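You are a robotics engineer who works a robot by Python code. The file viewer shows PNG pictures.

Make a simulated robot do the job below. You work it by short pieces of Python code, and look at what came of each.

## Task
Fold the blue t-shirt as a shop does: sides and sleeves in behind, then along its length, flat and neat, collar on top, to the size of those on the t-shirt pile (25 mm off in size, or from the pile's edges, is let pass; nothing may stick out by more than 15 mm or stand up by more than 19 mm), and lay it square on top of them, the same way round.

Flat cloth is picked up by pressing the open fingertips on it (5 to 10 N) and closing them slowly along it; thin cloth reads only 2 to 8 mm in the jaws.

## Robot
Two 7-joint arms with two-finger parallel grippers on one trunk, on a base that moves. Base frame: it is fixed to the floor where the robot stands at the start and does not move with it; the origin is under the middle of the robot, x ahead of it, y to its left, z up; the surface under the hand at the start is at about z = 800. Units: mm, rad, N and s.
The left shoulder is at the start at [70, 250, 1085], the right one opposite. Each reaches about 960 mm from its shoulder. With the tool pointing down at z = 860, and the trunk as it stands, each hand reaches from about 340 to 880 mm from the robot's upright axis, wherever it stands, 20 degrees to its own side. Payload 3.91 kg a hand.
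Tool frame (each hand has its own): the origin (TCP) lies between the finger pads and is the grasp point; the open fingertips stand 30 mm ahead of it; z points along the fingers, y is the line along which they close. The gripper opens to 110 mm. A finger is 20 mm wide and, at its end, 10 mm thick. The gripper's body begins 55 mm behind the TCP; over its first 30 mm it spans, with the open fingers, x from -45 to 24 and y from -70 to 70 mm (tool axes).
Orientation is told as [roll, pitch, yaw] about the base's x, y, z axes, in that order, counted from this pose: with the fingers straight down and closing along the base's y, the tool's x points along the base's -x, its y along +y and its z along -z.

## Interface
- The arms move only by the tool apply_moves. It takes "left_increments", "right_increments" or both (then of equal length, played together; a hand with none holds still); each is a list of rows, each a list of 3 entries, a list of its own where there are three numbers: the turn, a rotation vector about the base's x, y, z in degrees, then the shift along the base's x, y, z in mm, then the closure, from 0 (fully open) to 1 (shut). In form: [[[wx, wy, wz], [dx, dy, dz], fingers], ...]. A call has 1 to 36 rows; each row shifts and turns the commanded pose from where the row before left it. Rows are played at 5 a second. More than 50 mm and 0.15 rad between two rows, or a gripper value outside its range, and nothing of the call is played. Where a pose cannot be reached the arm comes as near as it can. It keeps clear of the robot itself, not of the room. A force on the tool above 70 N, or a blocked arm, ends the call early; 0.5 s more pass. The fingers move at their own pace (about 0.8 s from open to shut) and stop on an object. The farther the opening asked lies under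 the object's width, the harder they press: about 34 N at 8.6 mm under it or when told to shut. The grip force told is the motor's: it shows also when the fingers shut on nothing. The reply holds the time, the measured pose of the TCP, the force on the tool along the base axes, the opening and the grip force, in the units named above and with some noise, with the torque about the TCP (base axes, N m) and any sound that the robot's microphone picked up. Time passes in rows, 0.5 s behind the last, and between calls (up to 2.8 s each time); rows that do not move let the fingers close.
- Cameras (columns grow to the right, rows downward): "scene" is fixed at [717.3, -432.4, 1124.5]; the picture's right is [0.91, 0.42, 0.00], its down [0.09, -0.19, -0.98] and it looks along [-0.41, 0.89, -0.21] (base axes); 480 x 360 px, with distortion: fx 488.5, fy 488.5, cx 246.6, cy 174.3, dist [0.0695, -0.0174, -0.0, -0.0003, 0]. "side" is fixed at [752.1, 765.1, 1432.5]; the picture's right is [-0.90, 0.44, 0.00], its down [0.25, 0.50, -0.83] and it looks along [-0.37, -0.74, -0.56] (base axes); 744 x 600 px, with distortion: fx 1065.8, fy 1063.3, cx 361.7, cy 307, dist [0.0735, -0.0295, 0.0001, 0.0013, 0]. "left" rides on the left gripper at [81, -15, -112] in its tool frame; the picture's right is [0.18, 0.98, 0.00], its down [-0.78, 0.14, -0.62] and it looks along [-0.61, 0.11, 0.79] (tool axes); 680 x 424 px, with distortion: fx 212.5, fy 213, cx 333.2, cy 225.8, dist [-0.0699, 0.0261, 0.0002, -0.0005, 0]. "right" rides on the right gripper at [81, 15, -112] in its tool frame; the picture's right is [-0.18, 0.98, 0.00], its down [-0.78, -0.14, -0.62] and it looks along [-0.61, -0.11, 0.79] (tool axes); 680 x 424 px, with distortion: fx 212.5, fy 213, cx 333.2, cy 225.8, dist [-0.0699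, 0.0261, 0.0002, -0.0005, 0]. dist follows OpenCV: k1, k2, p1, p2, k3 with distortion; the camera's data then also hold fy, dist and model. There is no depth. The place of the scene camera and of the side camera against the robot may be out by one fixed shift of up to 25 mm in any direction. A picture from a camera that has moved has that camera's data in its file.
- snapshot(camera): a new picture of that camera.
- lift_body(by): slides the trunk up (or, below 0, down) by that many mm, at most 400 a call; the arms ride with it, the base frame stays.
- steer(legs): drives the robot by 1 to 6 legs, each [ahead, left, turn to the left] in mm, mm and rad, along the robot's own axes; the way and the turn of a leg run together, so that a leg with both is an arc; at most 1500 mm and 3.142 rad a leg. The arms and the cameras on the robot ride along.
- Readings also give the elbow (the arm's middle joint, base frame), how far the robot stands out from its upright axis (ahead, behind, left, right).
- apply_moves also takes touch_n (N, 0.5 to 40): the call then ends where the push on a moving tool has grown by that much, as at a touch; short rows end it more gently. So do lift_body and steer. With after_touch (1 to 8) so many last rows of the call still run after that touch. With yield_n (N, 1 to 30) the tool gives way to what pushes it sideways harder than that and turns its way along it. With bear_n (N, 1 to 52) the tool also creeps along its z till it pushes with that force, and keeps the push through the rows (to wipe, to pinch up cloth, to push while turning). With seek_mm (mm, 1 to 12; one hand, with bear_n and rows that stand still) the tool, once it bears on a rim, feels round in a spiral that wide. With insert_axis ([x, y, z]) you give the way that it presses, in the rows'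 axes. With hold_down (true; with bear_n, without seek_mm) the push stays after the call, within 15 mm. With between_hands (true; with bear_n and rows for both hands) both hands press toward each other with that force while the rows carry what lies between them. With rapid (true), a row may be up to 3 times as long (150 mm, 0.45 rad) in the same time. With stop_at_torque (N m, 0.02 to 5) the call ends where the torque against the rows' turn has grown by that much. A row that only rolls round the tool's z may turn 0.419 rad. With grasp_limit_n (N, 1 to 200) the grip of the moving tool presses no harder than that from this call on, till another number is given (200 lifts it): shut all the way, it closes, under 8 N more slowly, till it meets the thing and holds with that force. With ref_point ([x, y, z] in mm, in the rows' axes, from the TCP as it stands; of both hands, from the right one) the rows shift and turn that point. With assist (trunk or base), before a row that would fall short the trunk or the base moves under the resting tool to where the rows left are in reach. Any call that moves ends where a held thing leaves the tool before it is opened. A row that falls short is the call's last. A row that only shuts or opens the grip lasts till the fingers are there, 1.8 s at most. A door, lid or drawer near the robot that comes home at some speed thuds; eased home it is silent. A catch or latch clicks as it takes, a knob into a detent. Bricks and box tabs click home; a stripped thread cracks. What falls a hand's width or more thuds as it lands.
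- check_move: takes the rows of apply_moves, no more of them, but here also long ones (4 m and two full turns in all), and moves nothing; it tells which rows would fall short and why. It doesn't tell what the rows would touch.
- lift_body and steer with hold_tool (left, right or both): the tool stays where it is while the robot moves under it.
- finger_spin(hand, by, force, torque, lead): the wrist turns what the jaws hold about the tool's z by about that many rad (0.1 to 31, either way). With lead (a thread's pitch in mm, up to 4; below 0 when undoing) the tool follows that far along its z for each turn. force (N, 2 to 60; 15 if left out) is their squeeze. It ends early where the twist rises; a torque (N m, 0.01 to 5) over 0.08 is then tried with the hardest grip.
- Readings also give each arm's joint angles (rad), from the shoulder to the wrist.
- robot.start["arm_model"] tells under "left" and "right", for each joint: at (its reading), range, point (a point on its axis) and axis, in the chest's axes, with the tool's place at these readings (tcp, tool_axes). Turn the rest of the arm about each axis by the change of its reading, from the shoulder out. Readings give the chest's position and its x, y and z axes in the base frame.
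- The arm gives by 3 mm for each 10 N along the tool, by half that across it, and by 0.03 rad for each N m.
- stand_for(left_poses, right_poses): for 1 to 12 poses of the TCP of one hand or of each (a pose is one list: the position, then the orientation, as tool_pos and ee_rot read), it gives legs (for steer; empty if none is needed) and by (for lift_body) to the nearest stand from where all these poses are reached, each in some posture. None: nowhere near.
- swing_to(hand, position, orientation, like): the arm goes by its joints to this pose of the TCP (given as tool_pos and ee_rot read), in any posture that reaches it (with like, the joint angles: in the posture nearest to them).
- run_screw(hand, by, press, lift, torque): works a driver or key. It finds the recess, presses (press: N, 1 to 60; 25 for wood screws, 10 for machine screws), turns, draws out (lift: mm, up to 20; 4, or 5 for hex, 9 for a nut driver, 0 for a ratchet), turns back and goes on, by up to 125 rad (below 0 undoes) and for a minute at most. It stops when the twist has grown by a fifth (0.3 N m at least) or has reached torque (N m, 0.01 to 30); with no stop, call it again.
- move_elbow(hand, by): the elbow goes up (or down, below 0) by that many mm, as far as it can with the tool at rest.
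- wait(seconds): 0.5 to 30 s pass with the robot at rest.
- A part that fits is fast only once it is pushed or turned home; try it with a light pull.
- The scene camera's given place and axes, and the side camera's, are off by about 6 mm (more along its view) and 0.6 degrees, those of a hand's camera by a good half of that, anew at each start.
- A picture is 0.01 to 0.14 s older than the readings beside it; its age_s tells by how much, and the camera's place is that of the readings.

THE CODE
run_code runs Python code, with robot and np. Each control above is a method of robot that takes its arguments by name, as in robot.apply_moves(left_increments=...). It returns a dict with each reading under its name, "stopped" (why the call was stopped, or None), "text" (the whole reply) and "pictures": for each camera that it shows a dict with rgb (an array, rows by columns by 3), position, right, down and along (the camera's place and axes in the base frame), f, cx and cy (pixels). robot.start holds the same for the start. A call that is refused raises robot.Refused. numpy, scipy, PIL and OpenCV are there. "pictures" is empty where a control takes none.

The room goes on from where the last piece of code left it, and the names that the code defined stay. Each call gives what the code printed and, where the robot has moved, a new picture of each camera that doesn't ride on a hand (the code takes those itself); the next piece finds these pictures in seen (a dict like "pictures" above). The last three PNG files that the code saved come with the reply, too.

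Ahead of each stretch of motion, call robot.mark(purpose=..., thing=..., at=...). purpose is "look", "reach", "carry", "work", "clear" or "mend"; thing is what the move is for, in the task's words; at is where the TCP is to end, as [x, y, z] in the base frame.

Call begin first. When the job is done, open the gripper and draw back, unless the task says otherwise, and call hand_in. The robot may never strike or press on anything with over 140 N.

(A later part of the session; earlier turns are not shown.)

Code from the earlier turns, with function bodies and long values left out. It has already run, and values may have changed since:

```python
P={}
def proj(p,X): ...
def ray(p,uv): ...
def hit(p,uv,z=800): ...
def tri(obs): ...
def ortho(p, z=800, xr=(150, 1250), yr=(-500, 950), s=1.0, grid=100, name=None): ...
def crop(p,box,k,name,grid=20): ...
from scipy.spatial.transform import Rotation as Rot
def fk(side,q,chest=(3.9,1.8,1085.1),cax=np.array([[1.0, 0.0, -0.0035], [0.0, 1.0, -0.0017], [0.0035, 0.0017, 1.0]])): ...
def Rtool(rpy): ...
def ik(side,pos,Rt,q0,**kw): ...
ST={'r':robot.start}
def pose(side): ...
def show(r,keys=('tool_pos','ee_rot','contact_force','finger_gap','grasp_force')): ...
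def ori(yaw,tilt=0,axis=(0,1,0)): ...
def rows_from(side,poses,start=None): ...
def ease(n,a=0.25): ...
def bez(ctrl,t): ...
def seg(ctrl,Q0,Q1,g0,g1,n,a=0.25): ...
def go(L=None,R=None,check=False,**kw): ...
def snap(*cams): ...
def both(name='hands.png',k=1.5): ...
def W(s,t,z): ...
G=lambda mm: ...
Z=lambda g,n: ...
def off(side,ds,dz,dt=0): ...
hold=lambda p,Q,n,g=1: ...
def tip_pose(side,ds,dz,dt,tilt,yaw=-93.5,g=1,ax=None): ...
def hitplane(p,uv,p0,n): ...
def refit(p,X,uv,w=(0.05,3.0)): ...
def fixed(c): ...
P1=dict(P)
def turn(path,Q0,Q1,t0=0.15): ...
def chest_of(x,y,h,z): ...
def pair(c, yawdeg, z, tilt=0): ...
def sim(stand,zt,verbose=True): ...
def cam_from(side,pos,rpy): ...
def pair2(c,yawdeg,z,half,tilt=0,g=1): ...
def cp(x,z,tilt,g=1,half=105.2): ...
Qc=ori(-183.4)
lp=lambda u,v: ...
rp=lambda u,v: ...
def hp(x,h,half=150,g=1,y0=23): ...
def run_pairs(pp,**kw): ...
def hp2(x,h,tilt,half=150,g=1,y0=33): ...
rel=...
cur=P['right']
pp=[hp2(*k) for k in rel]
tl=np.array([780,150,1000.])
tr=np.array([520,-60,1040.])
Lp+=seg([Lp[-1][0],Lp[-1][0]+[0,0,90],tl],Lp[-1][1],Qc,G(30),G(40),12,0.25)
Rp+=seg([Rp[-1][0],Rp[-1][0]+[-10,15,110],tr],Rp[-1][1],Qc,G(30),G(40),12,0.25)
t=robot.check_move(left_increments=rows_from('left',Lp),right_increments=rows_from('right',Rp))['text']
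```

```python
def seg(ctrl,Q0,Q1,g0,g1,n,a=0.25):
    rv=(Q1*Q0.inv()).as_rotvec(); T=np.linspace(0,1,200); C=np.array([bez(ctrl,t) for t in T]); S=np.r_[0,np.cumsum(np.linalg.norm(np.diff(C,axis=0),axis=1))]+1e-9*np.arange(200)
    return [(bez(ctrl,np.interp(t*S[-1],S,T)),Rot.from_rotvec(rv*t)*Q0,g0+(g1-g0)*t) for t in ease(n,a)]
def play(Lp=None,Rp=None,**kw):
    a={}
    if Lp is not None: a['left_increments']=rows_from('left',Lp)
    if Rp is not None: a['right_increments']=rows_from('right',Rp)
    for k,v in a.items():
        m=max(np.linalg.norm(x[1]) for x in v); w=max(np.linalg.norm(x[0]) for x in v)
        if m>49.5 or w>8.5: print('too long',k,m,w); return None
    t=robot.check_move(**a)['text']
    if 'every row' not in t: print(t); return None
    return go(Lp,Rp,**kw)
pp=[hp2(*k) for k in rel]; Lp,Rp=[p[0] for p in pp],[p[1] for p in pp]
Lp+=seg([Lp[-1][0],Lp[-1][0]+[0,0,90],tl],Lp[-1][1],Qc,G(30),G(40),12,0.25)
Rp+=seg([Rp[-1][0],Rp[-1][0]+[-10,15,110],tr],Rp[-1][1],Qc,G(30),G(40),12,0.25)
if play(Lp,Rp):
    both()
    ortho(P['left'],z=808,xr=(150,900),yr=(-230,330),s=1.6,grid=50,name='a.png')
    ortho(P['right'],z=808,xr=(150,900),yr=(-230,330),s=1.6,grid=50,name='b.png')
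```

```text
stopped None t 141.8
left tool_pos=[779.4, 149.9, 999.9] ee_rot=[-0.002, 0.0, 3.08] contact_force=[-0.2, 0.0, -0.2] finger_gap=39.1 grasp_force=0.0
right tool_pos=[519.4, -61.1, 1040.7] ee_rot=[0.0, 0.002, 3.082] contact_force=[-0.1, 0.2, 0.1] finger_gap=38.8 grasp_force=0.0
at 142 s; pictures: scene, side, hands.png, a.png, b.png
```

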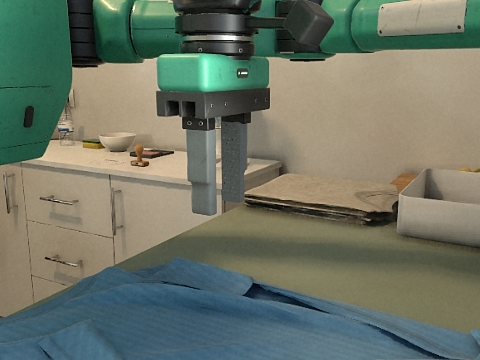

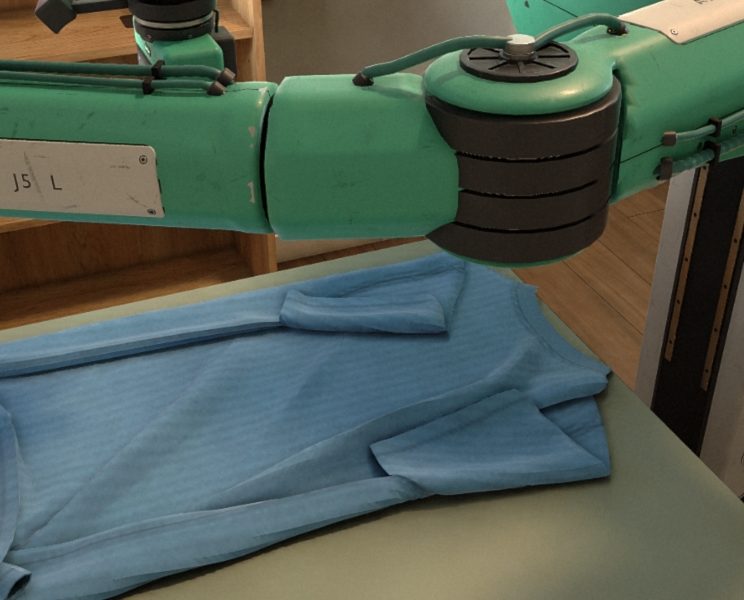

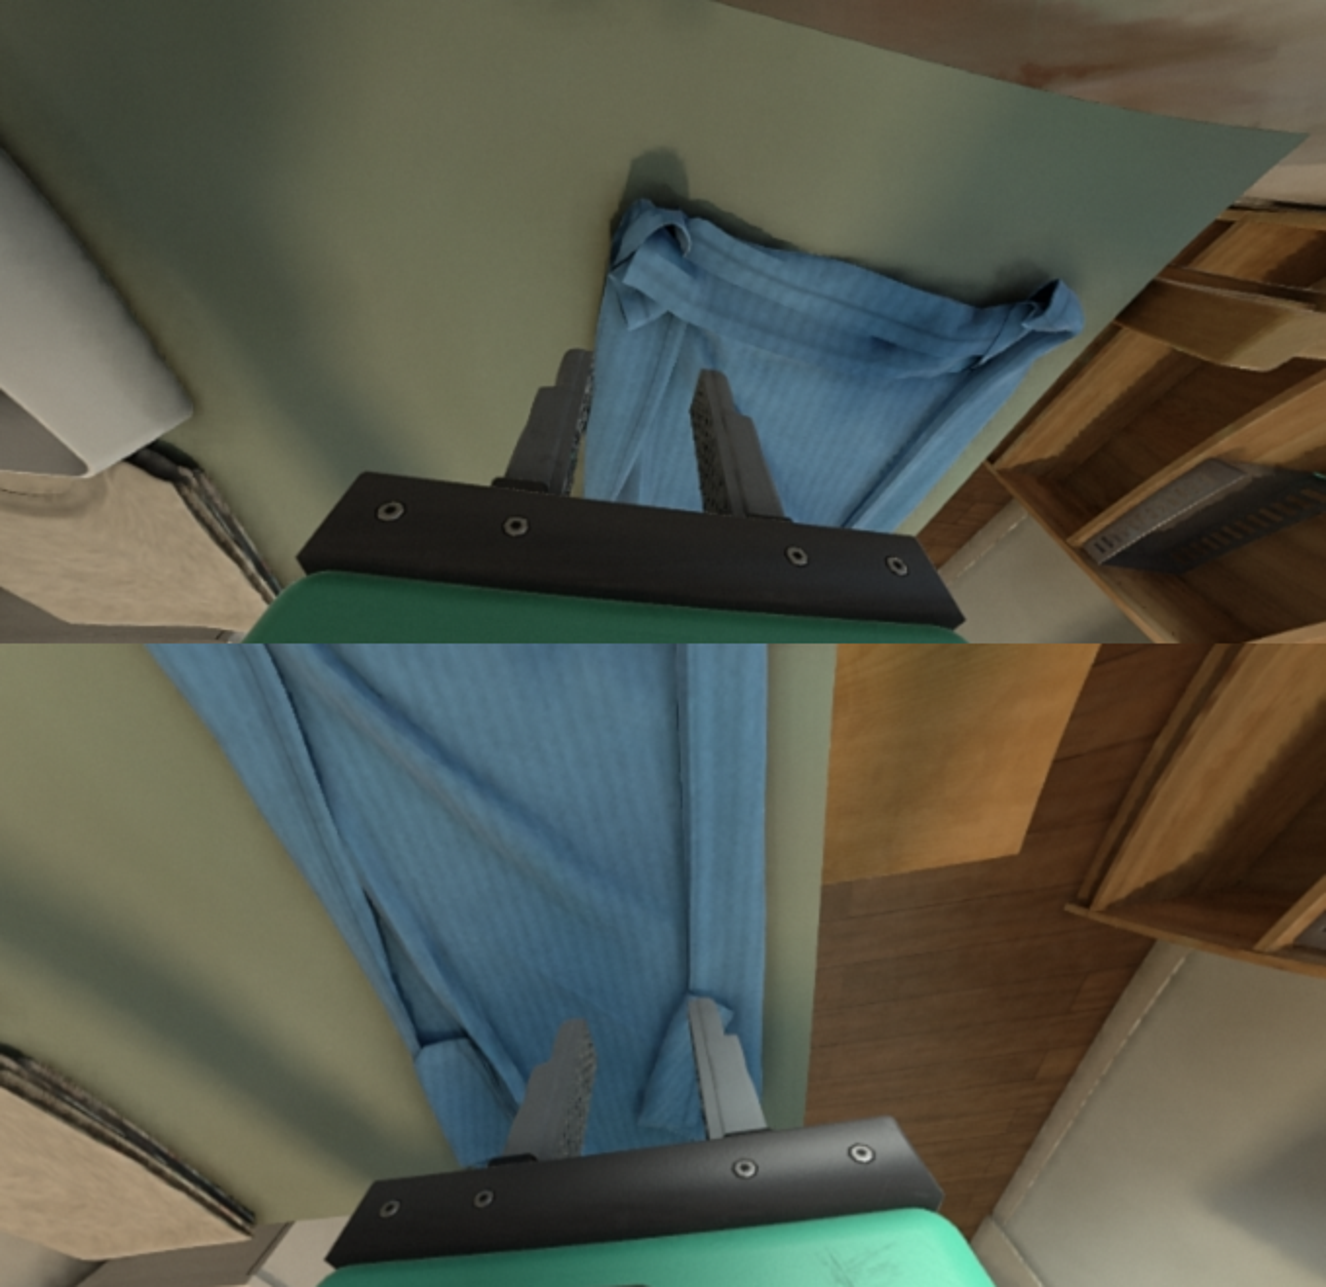

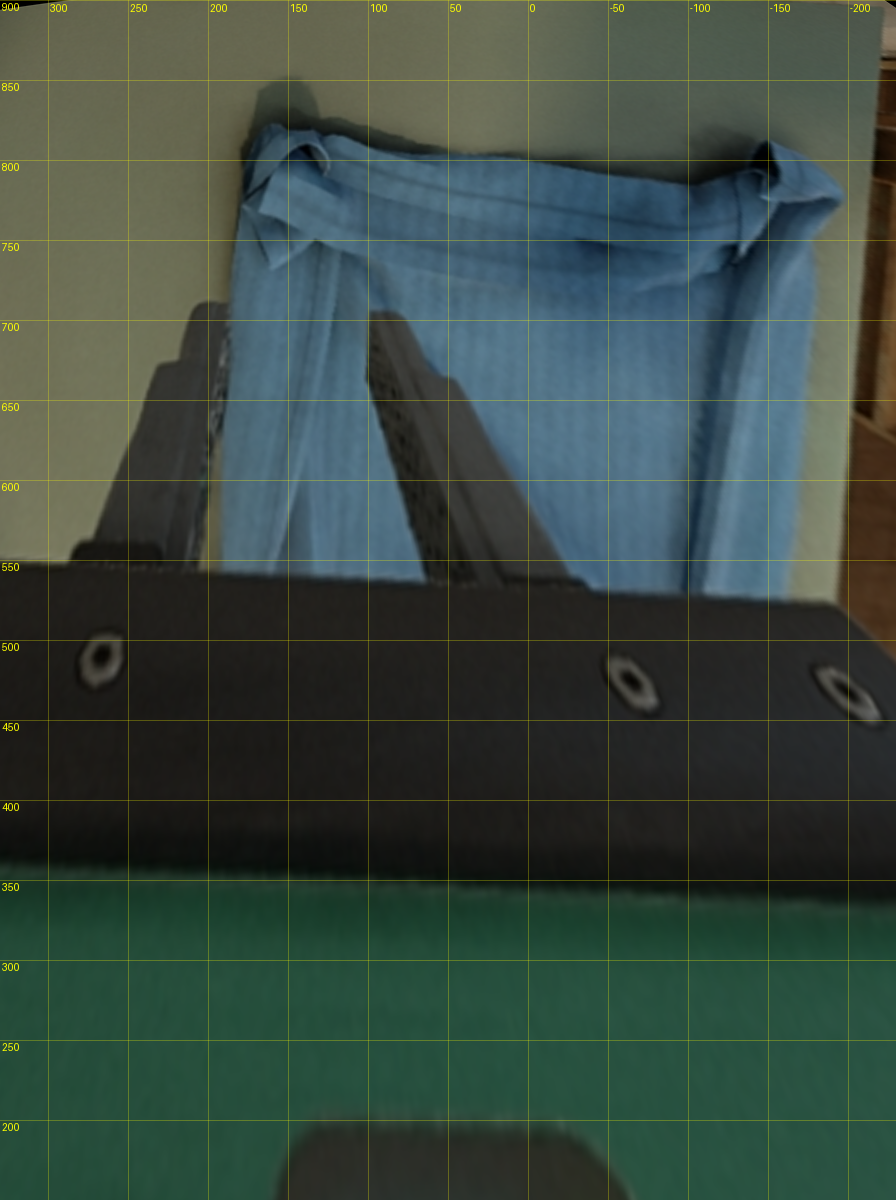

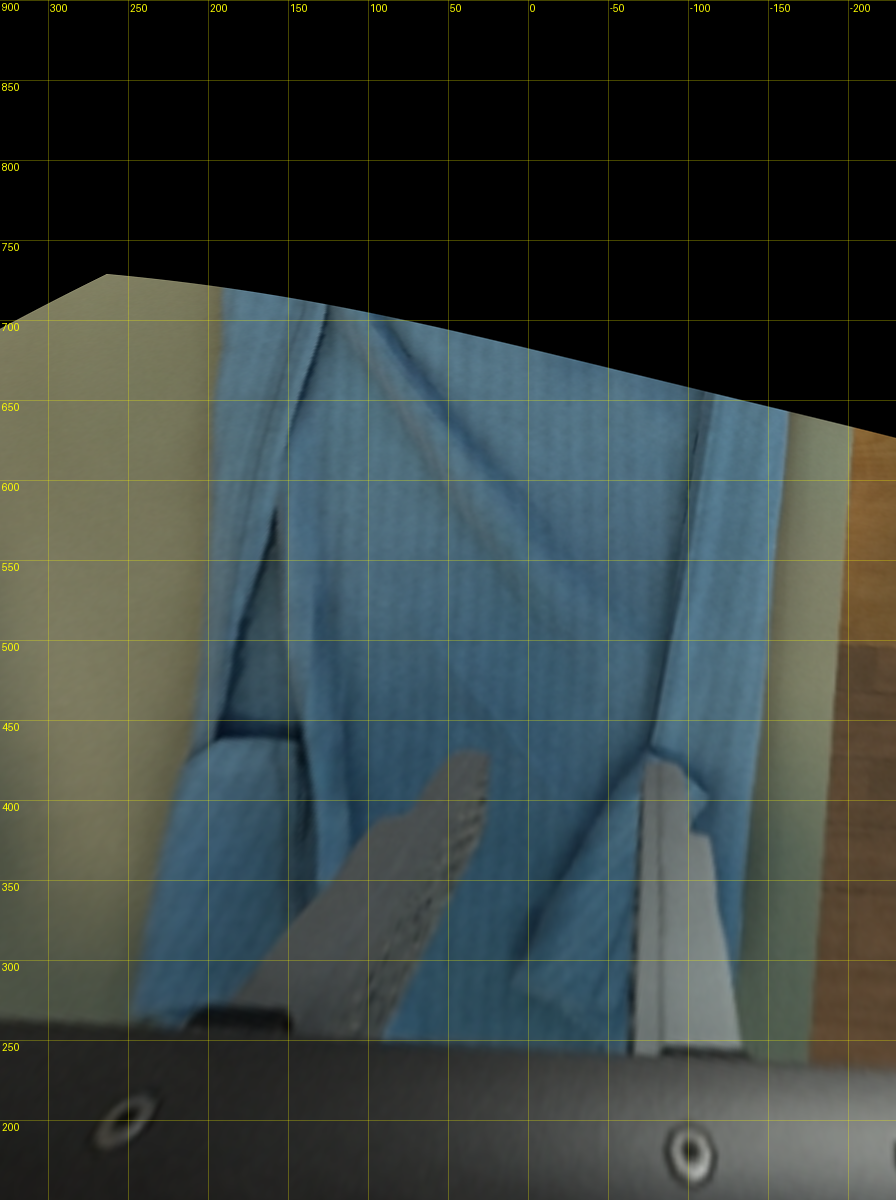

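```python
snap('scene','side'); P5=dict(P)
ortho(fixed('side'),z=808,xr=(130,780),yr=(-230,330),s=2.0,grid=50,name='a.png')
crop(P['side'],(240,230,640,520),4,'b.png',grid=0)
crop(P['left'],(290,85,570,215),5,'c.png',grid=0)
```

```text
at 142 s; pictures: a.png, b.png, c.png
```

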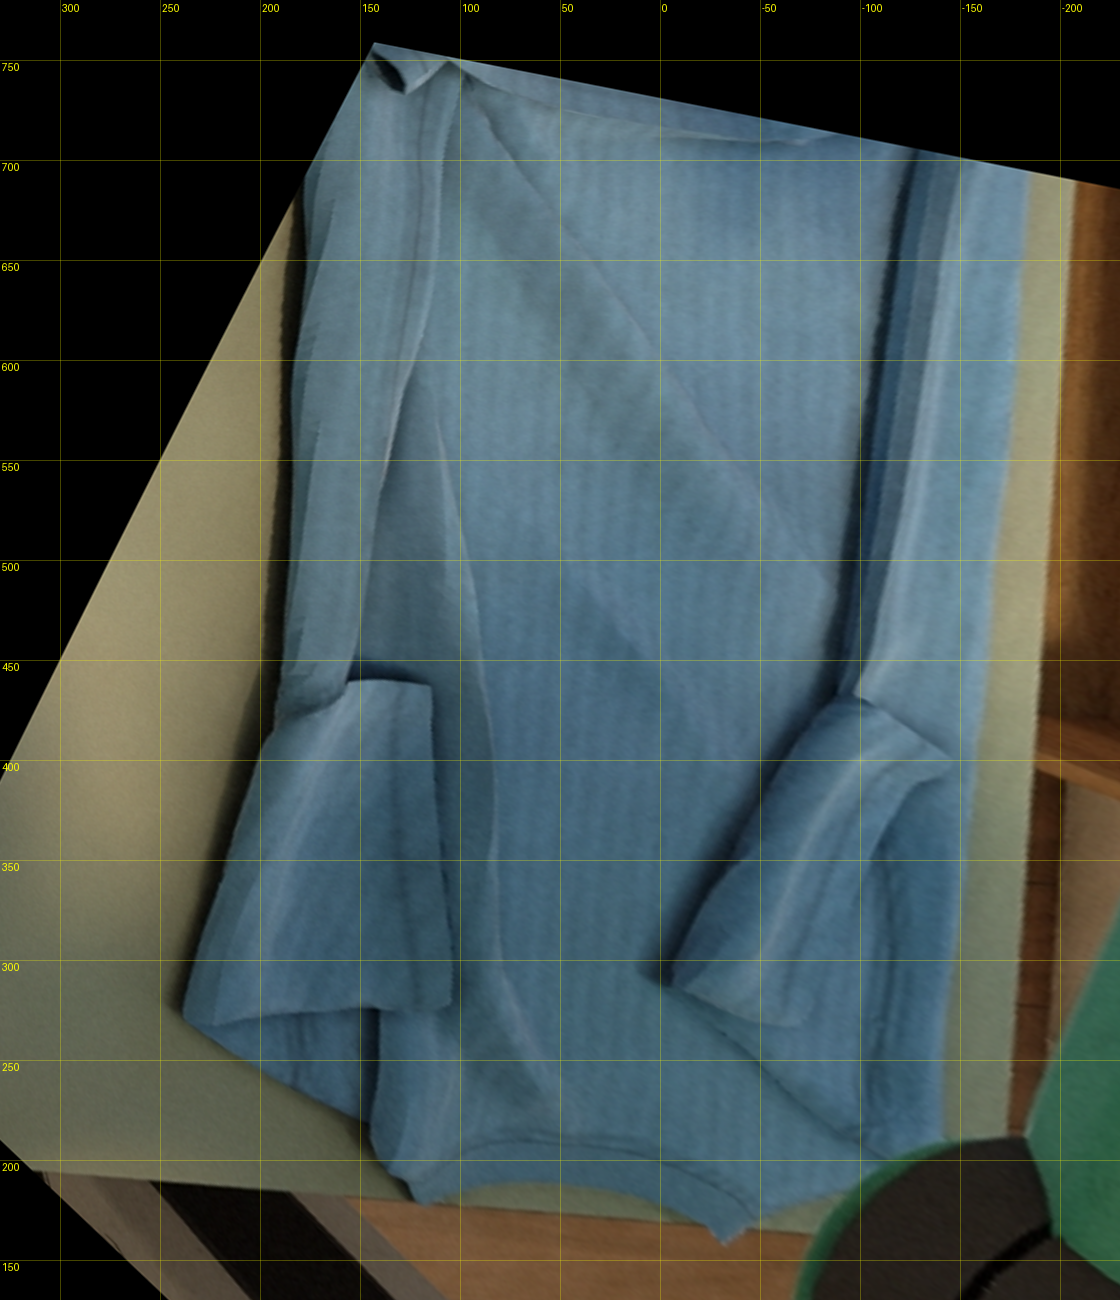

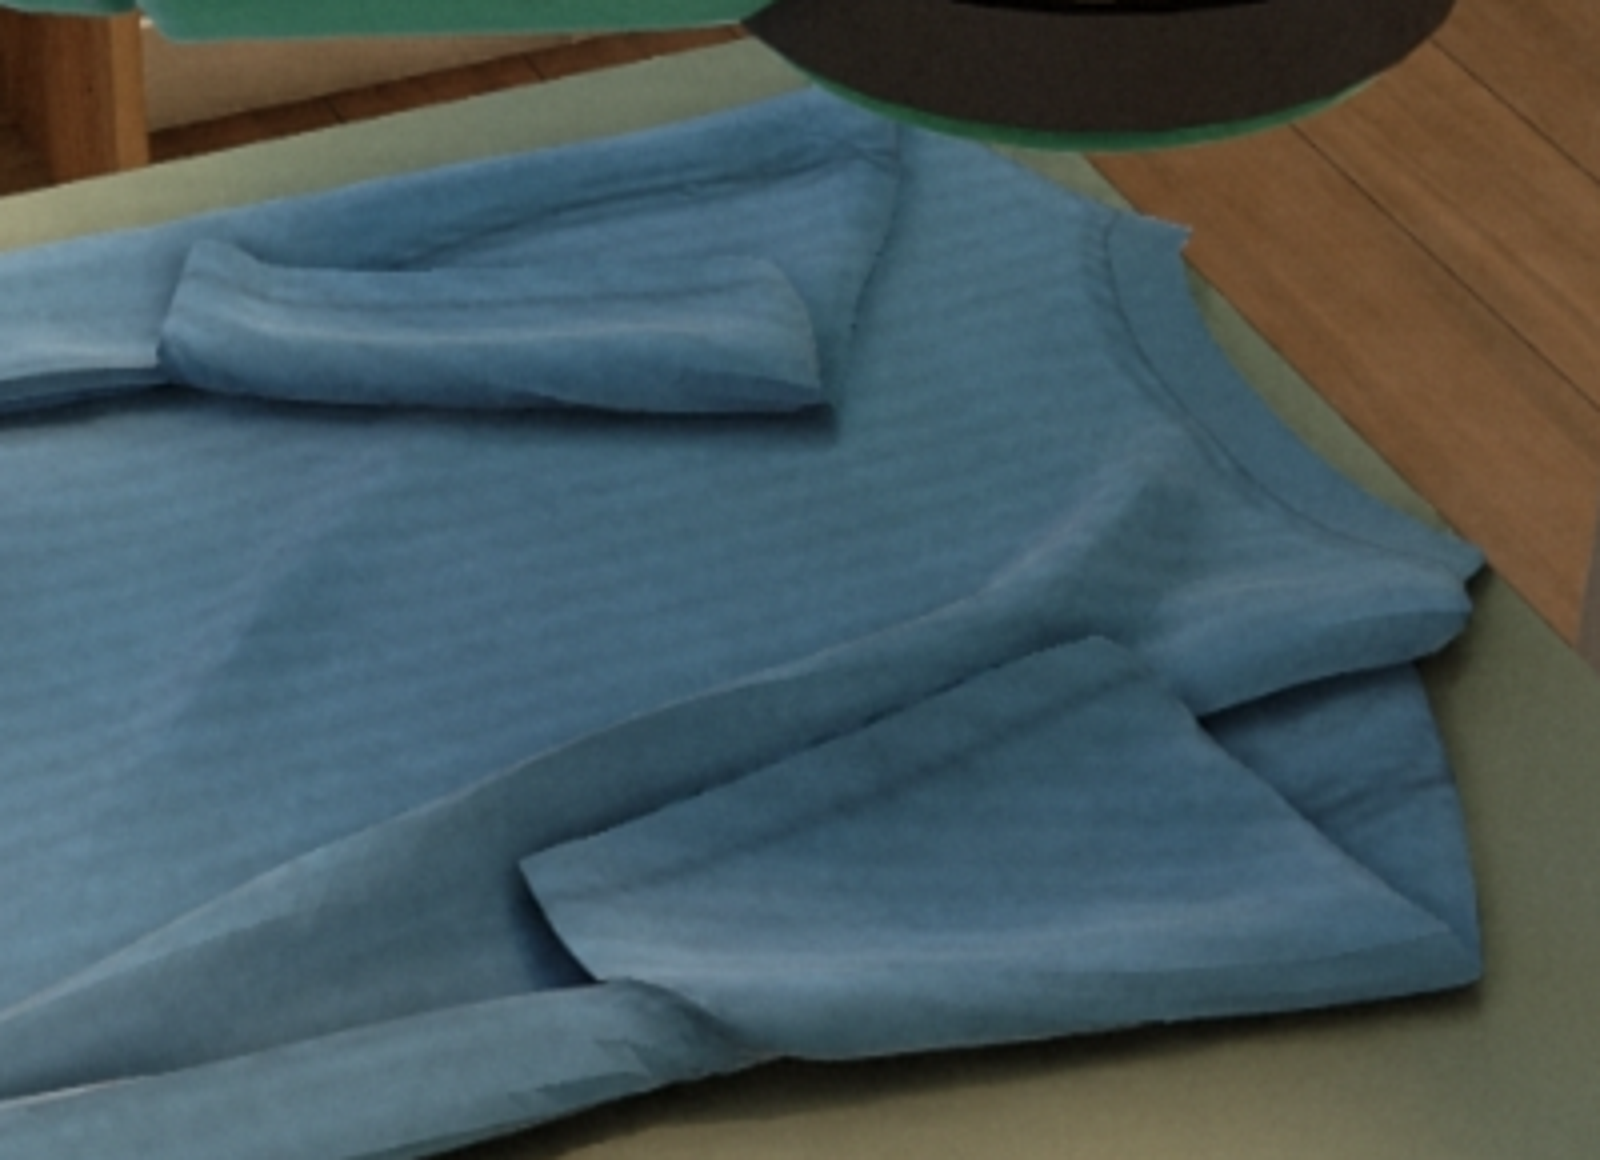

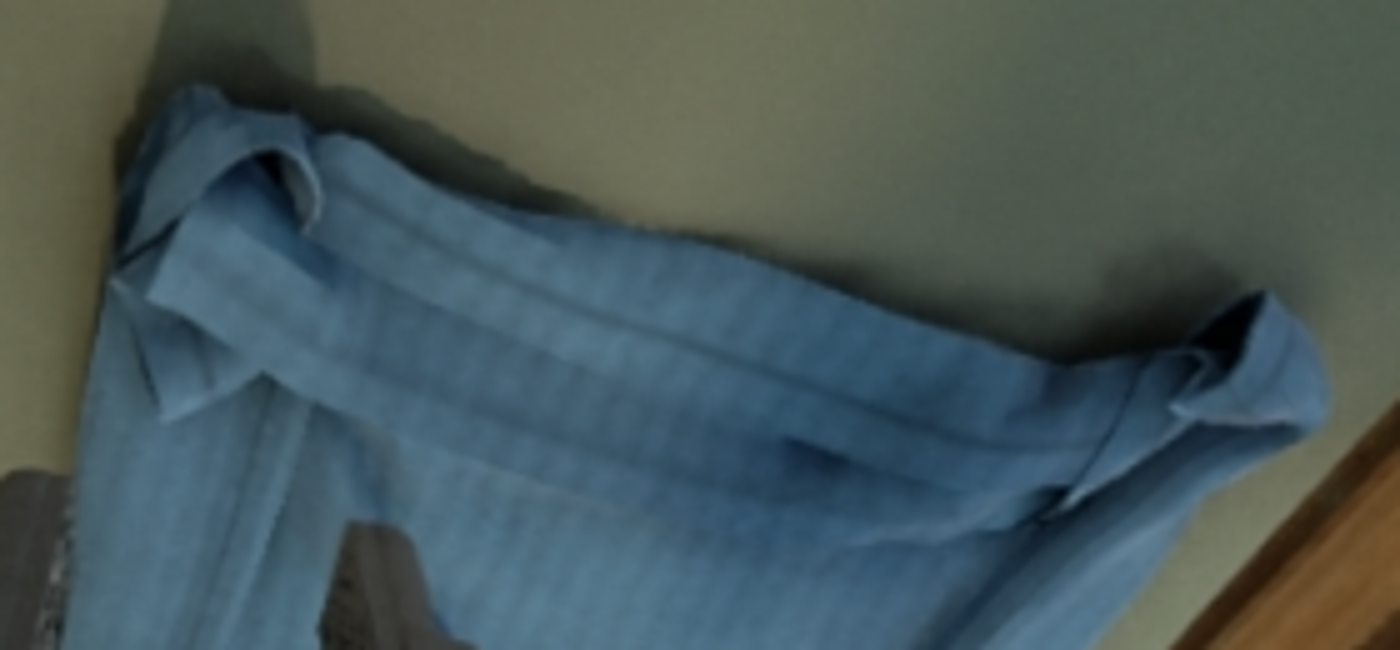

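```python
robot.mark(purpose='mend',thing='blue t-shirt, shoulders',at=[250,174,834])
r=robot.lift_body(by=110,hold_tool='both'); ST['r']=r; show(r); print(r['chest position'])
pl,Ql=pose('left');pr,Qr=pose('right')
QA=ori(-210)
tl,tr=np.array([252,174,900.]),np.array([218,-128,900.])
Lp=seg([pl,tl+[150,0,90],tl],Ql,QA,G(40),G(42),17,0.2); Rp=seg([pr,tr+[60,0,90],tr],Qr,Qc,G(40),G(44),17,0.2)
if play(Lp,Rp):
    both()
    ortho(P['left'],z=806,xr=(140,360),yr=(30,300),s=4,grid=25,name='a.png')
    ortho(P['right'],z=810,xr=(140,360),yr=(-200,60),s=4,grid=25,name='b.png')
```

```text
stopped None t 143.9
left tool_pos=[779.6, 149.5, 998.2] ee_rot=[-0.002, 0.0, 3.08] contact_force=[-0.3, -0.3, -0.3] finger_gap=39.1 grasp_force=0.1
right tool_pos=[519.7, -60.4, 1039.4] ee_rot=[0.0, 0.0, 3.082] contact_force=[-0.1, 0.7, 0.3] finger_gap=38.8 grasp_force=0.2
[7.5, -0.8, 1303.7]
stopped None t 147.8
left tool_pos=[252.0, 174.2, 901.8] ee_rot=[0.002, -0.003, 2.623] contact_force=[-0.4, 0.1, -0.2] finger_gap=42.2 grasp_force=0.0
right tool_pos=[217.9, -127.6, 901.6] ee_rot=[0.005, 0.0, 3.082] contact_force=[0.0, 0.5, 0.3] finger_gap=44.8 grasp_force=0.0
at 148 s; pictures: scene, side, hands.png, a.png, b.png
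```

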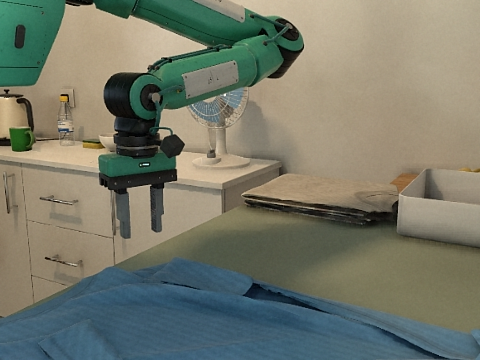

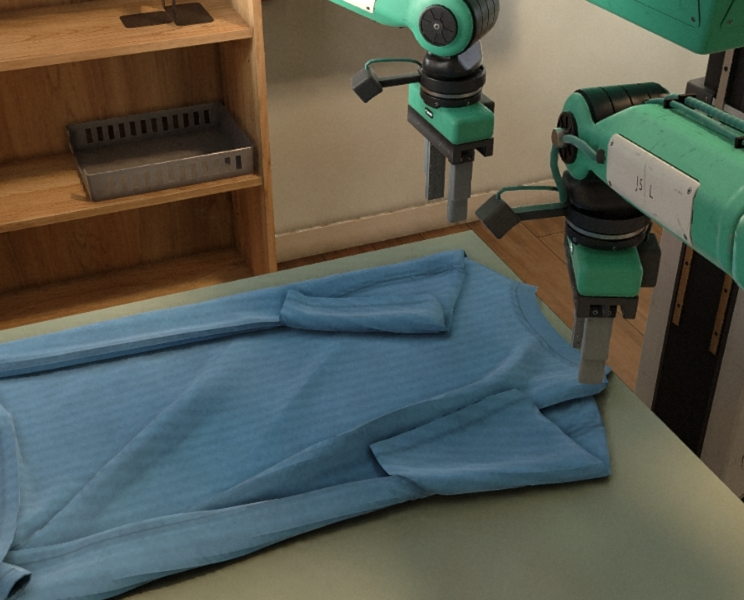

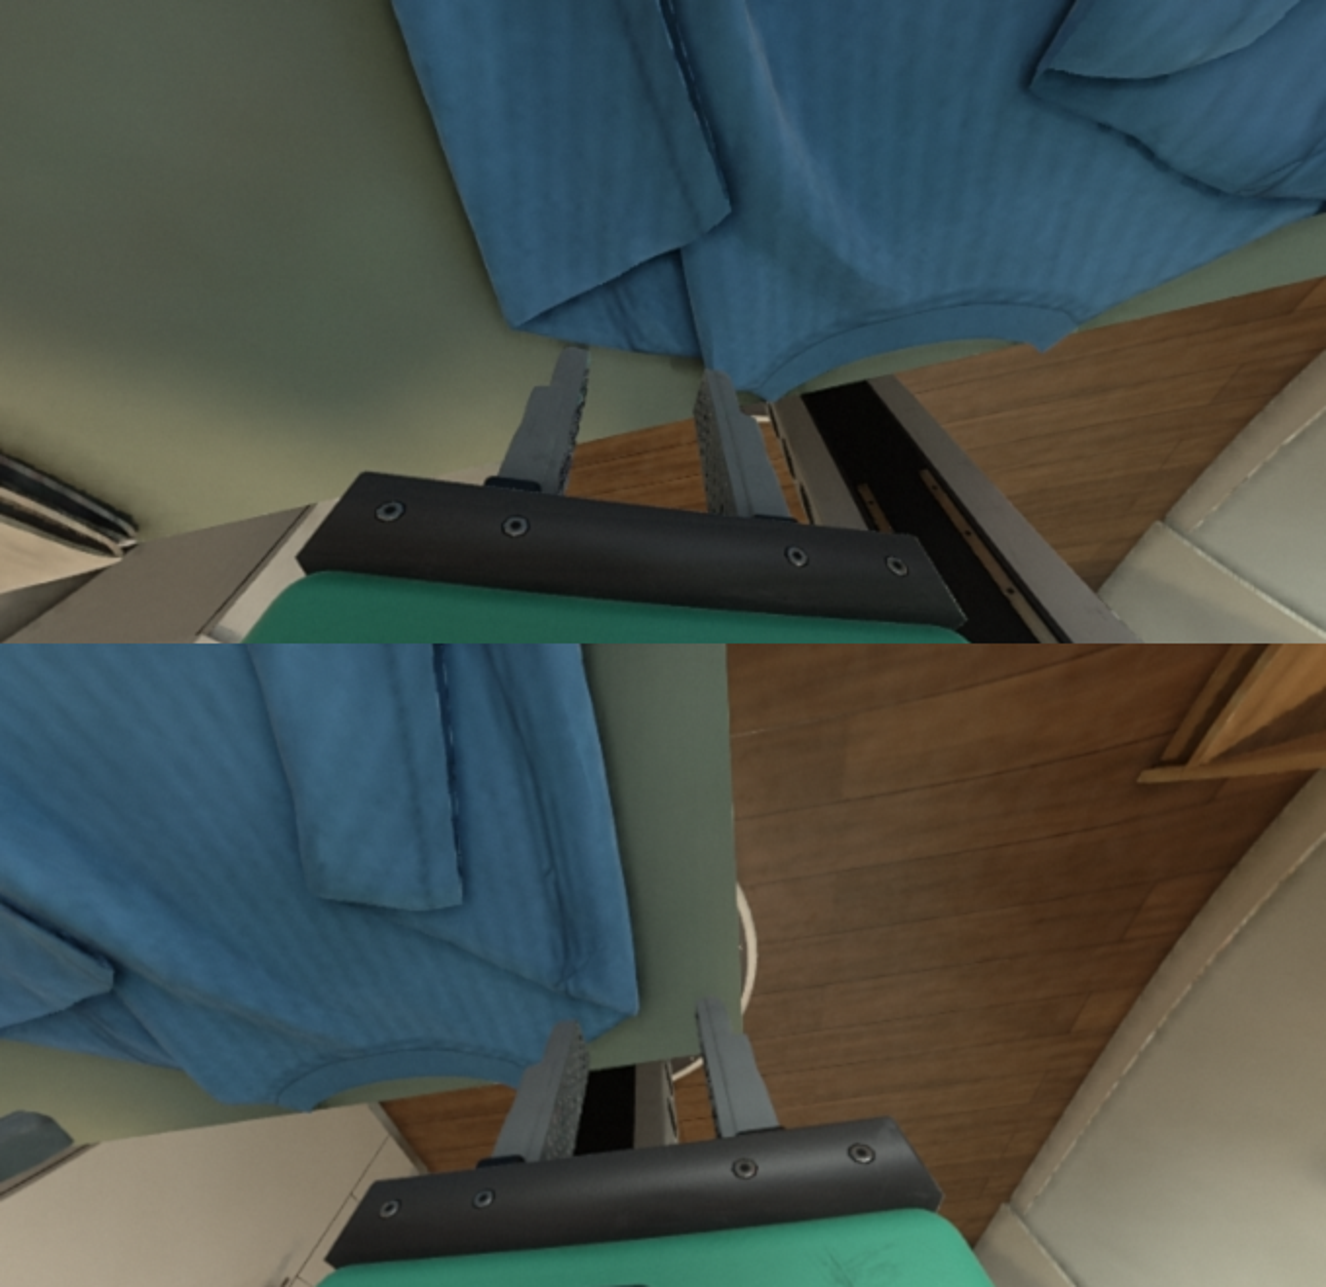

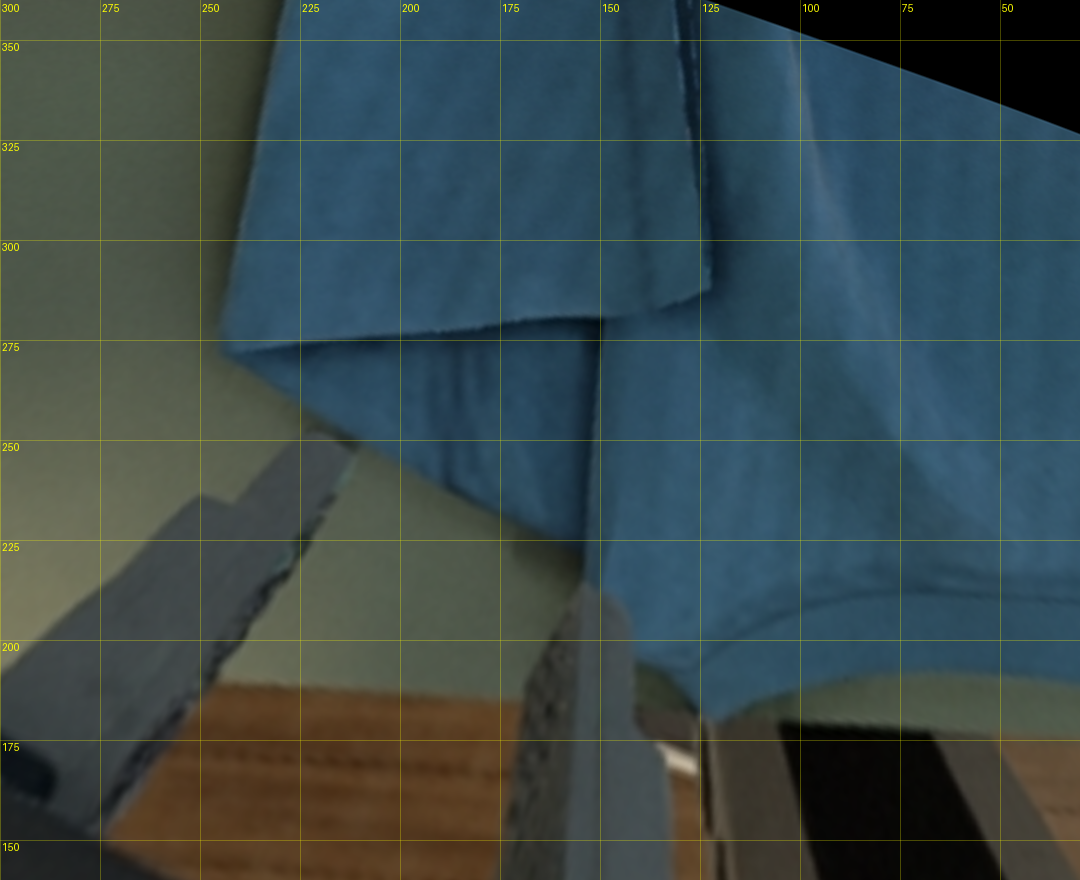

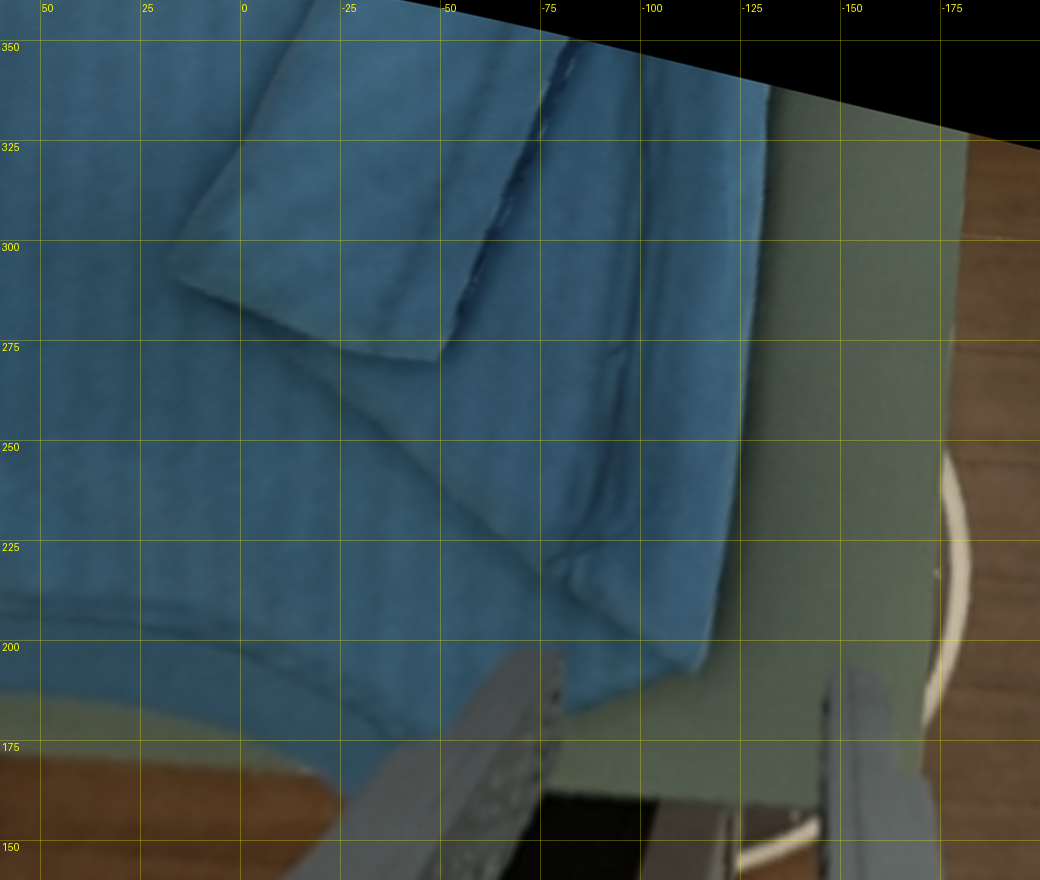

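```python
pl,Ql=pose('left');pr,Qr=pose('right')
tl,tr=np.array([251,187,841.]),np.array([214,-111,843.])
QA=ori(-207)
robot.mark(purpose='mend',thing='blue t-shirt, shoulders',at=[251,187,834])
r=go(seg([pl,tl+[0,0,28],tl],Ql,QA,G(38),G(38),4),seg([pr,tr+[0,0,28],tr],Qr,Qc,G(38),G(38),4))
r=robot.apply_moves(left_increments=Z(G(38),5),right_increments=Z(G(38),5),bear_n=7); ST['r']=r; show(r,('tool_pos','ee_rot','contact_force','ft_torque','finger_gap'))
both()
```

```text
stopped None t 149.1
left tool_pos=[251.2, 187.5, 840.9] ee_rot=[0.0, 0.004, 2.665] contact_force=[-0.2, -0.2, -0.1] finger_gap=38.0 grasp_force=0.1
right tool_pos=[214.1, -111.2, 842.5] ee_rot=[-0.003, 0.0, 3.08] contact_force=[0.0, 0.4, 0.6] finger_gap=37.6 grasp_force=0.1
stopped None t 150.3
left tool_pos=[250.6, 187.6, 832.2] ee_rot=[0.0, 0.004, 2.665] contact_force=[0.1, 1.4, 5.3] ft_torque=[-0.01, -0.04, -0.01] finger_gap=38.0
right tool_pos=[213.5, -111.2, 835.9] ee_rot=[-0.007, 0.002, 3.08] contact_force=[0.4, -0.4, 5.5] ft_torque=[0.0, -0.03, -0.01] finger_gap=37.6
at 150 s; pictures: scene, side, hands.png
```

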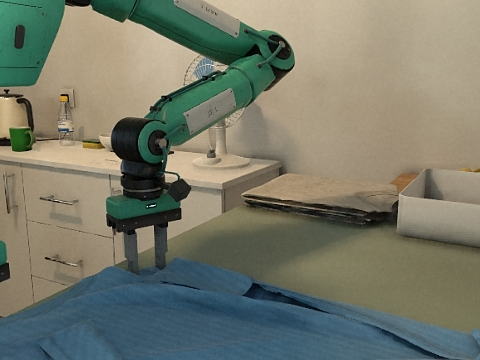

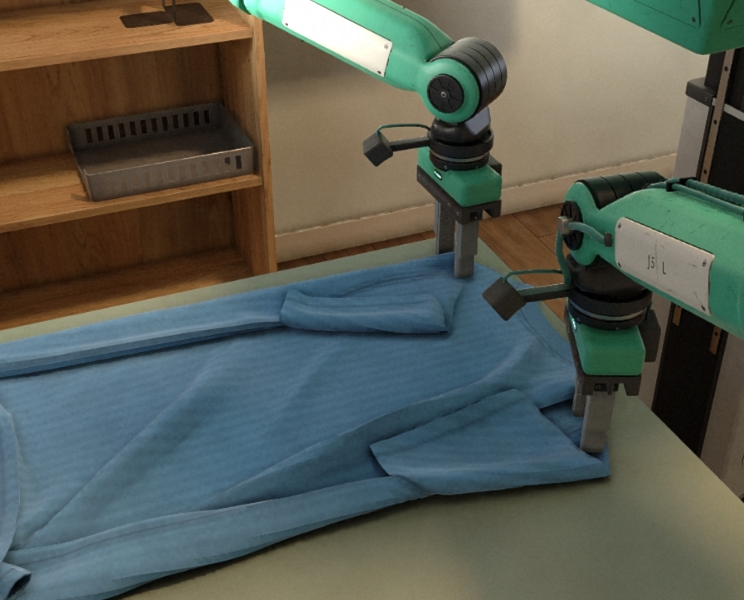

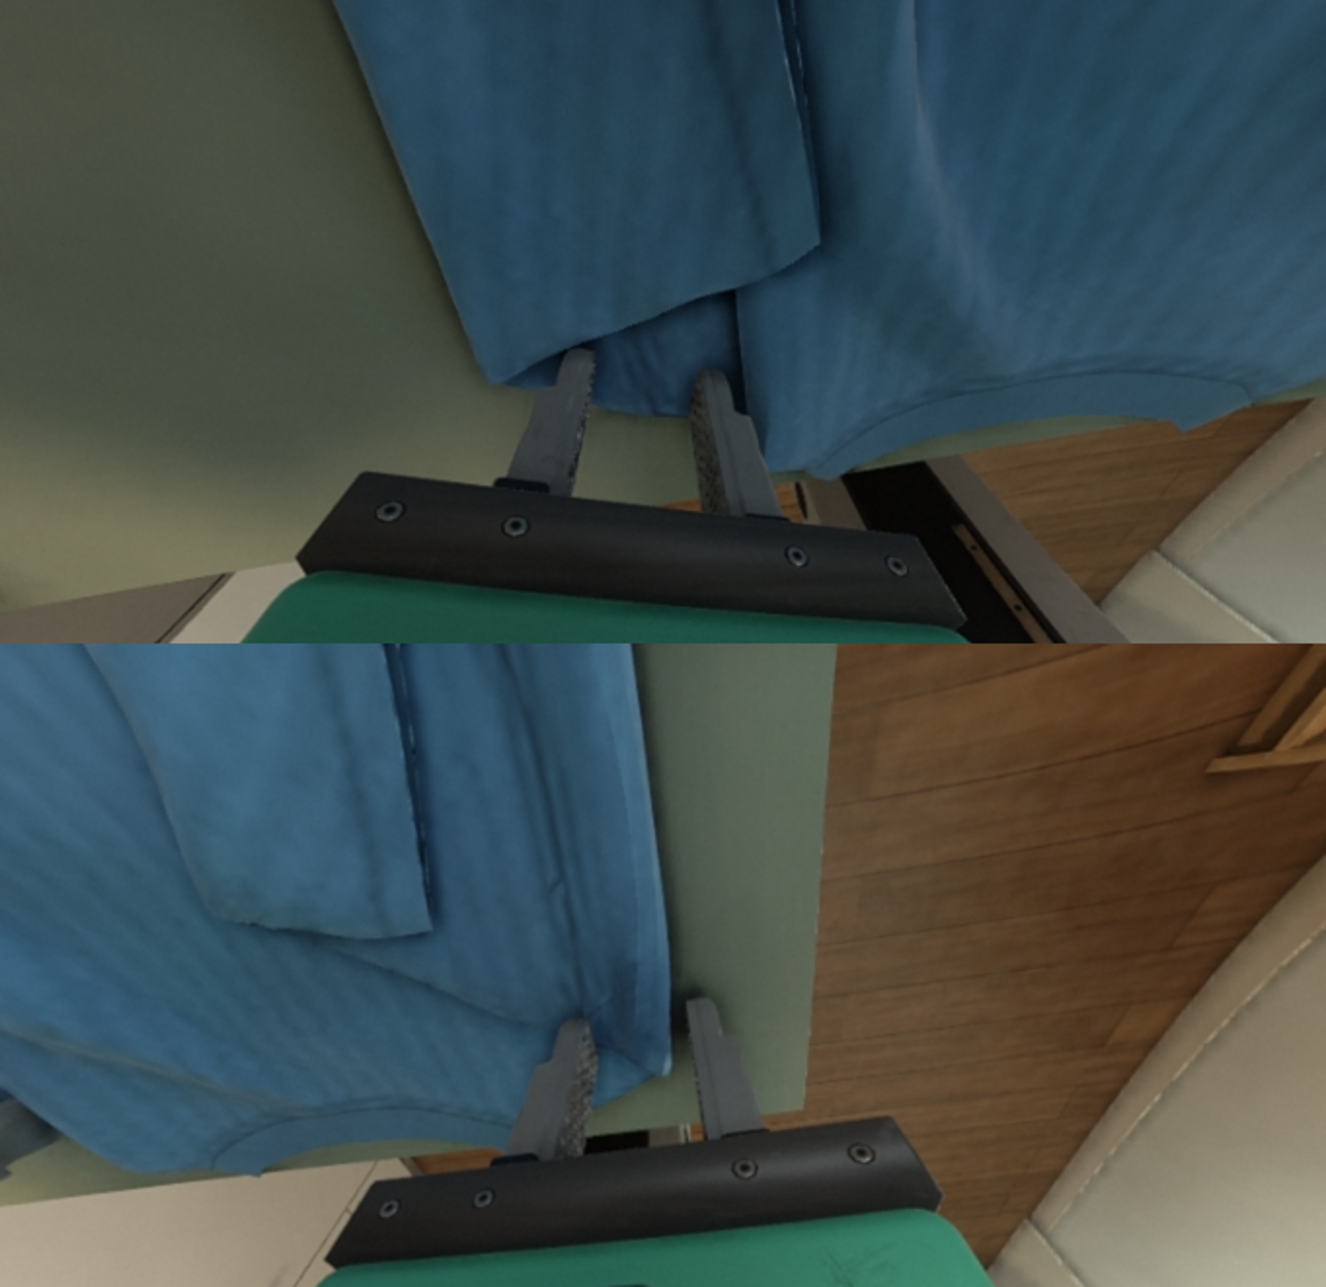

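```python
cl=[[[0,0,0],[0,0,0],G(g)] for g in np.linspace(38,0,7)[1:]]
r=robot.apply_moves(left_increments=cl,right_increments=cl,bear_n=7); ST['r']=r; show(r)
def sp(x,y,z,half,tilt=0,g=1,yl=-200,yr=-183.4):
    a=np.radians(-3.4); eb=np.array([-np.sin(a),np.cos(a),0]); out=[]
    for sg,yw in((1,yl),(-1,yr)):
        Q=ori(yw,tilt,eb); out.append((np.array([x,y,z])+sg*half*eb-30*Q.apply([0,0,-1]),Q,g))
    return out
pl,Ql=pose('left');pr,Qr=pose('right')
eL,eR=sp(400,60,1010,167)
robot.mark(purpose='mend',thing='blue t-shirt, hang it by the shoulders to drop the pleats out',at=[800,300,1490])
Lp=hold(pl,Ql,2)+seg([pl,pl+[15,8,80],eL[0]],Ql,eL[1],1,1,10); Rp=hold(pr,Qr,2)+seg([pr,pr+[25,-2,80],eR[0]],Qr,eR[1],1,1,10)
if play(Lp,Rp): both()
```

```text
stopped None t 157.8
left tool_pos=[250.6, 187.5, 832.1] ee_rot=[0.003, 0.007, 2.665] contact_force=[-0.3, 1.4, 7.3] finger_gap=2.7 grasp_force=31.5
right tool_pos=[213.4, -110.9, 836.1] ee_rot=[-0.004, 0.0, 3.086] contact_force=[1.0, -0.2, 6.7] finger_gap=7.2 grasp_force=6.0
stopped None t 161.2
left tool_pos=[410.9, 227.0, 1038.8] ee_rot=[-0.003, -0.009, 2.793] contact_force=[-0.2, -0.2, -0.5] finger_gap=2.7 grasp_force=31.8
right tool_pos=[390.6, -106.6, 1037.8] ee_rot=[0.0, -0.002, 3.082] contact_force=[0.0, 0.8, -0.1] finger_gap=3.4 grasp_force=34.2
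at 162 s; pictures: scene, side, hands.png
```

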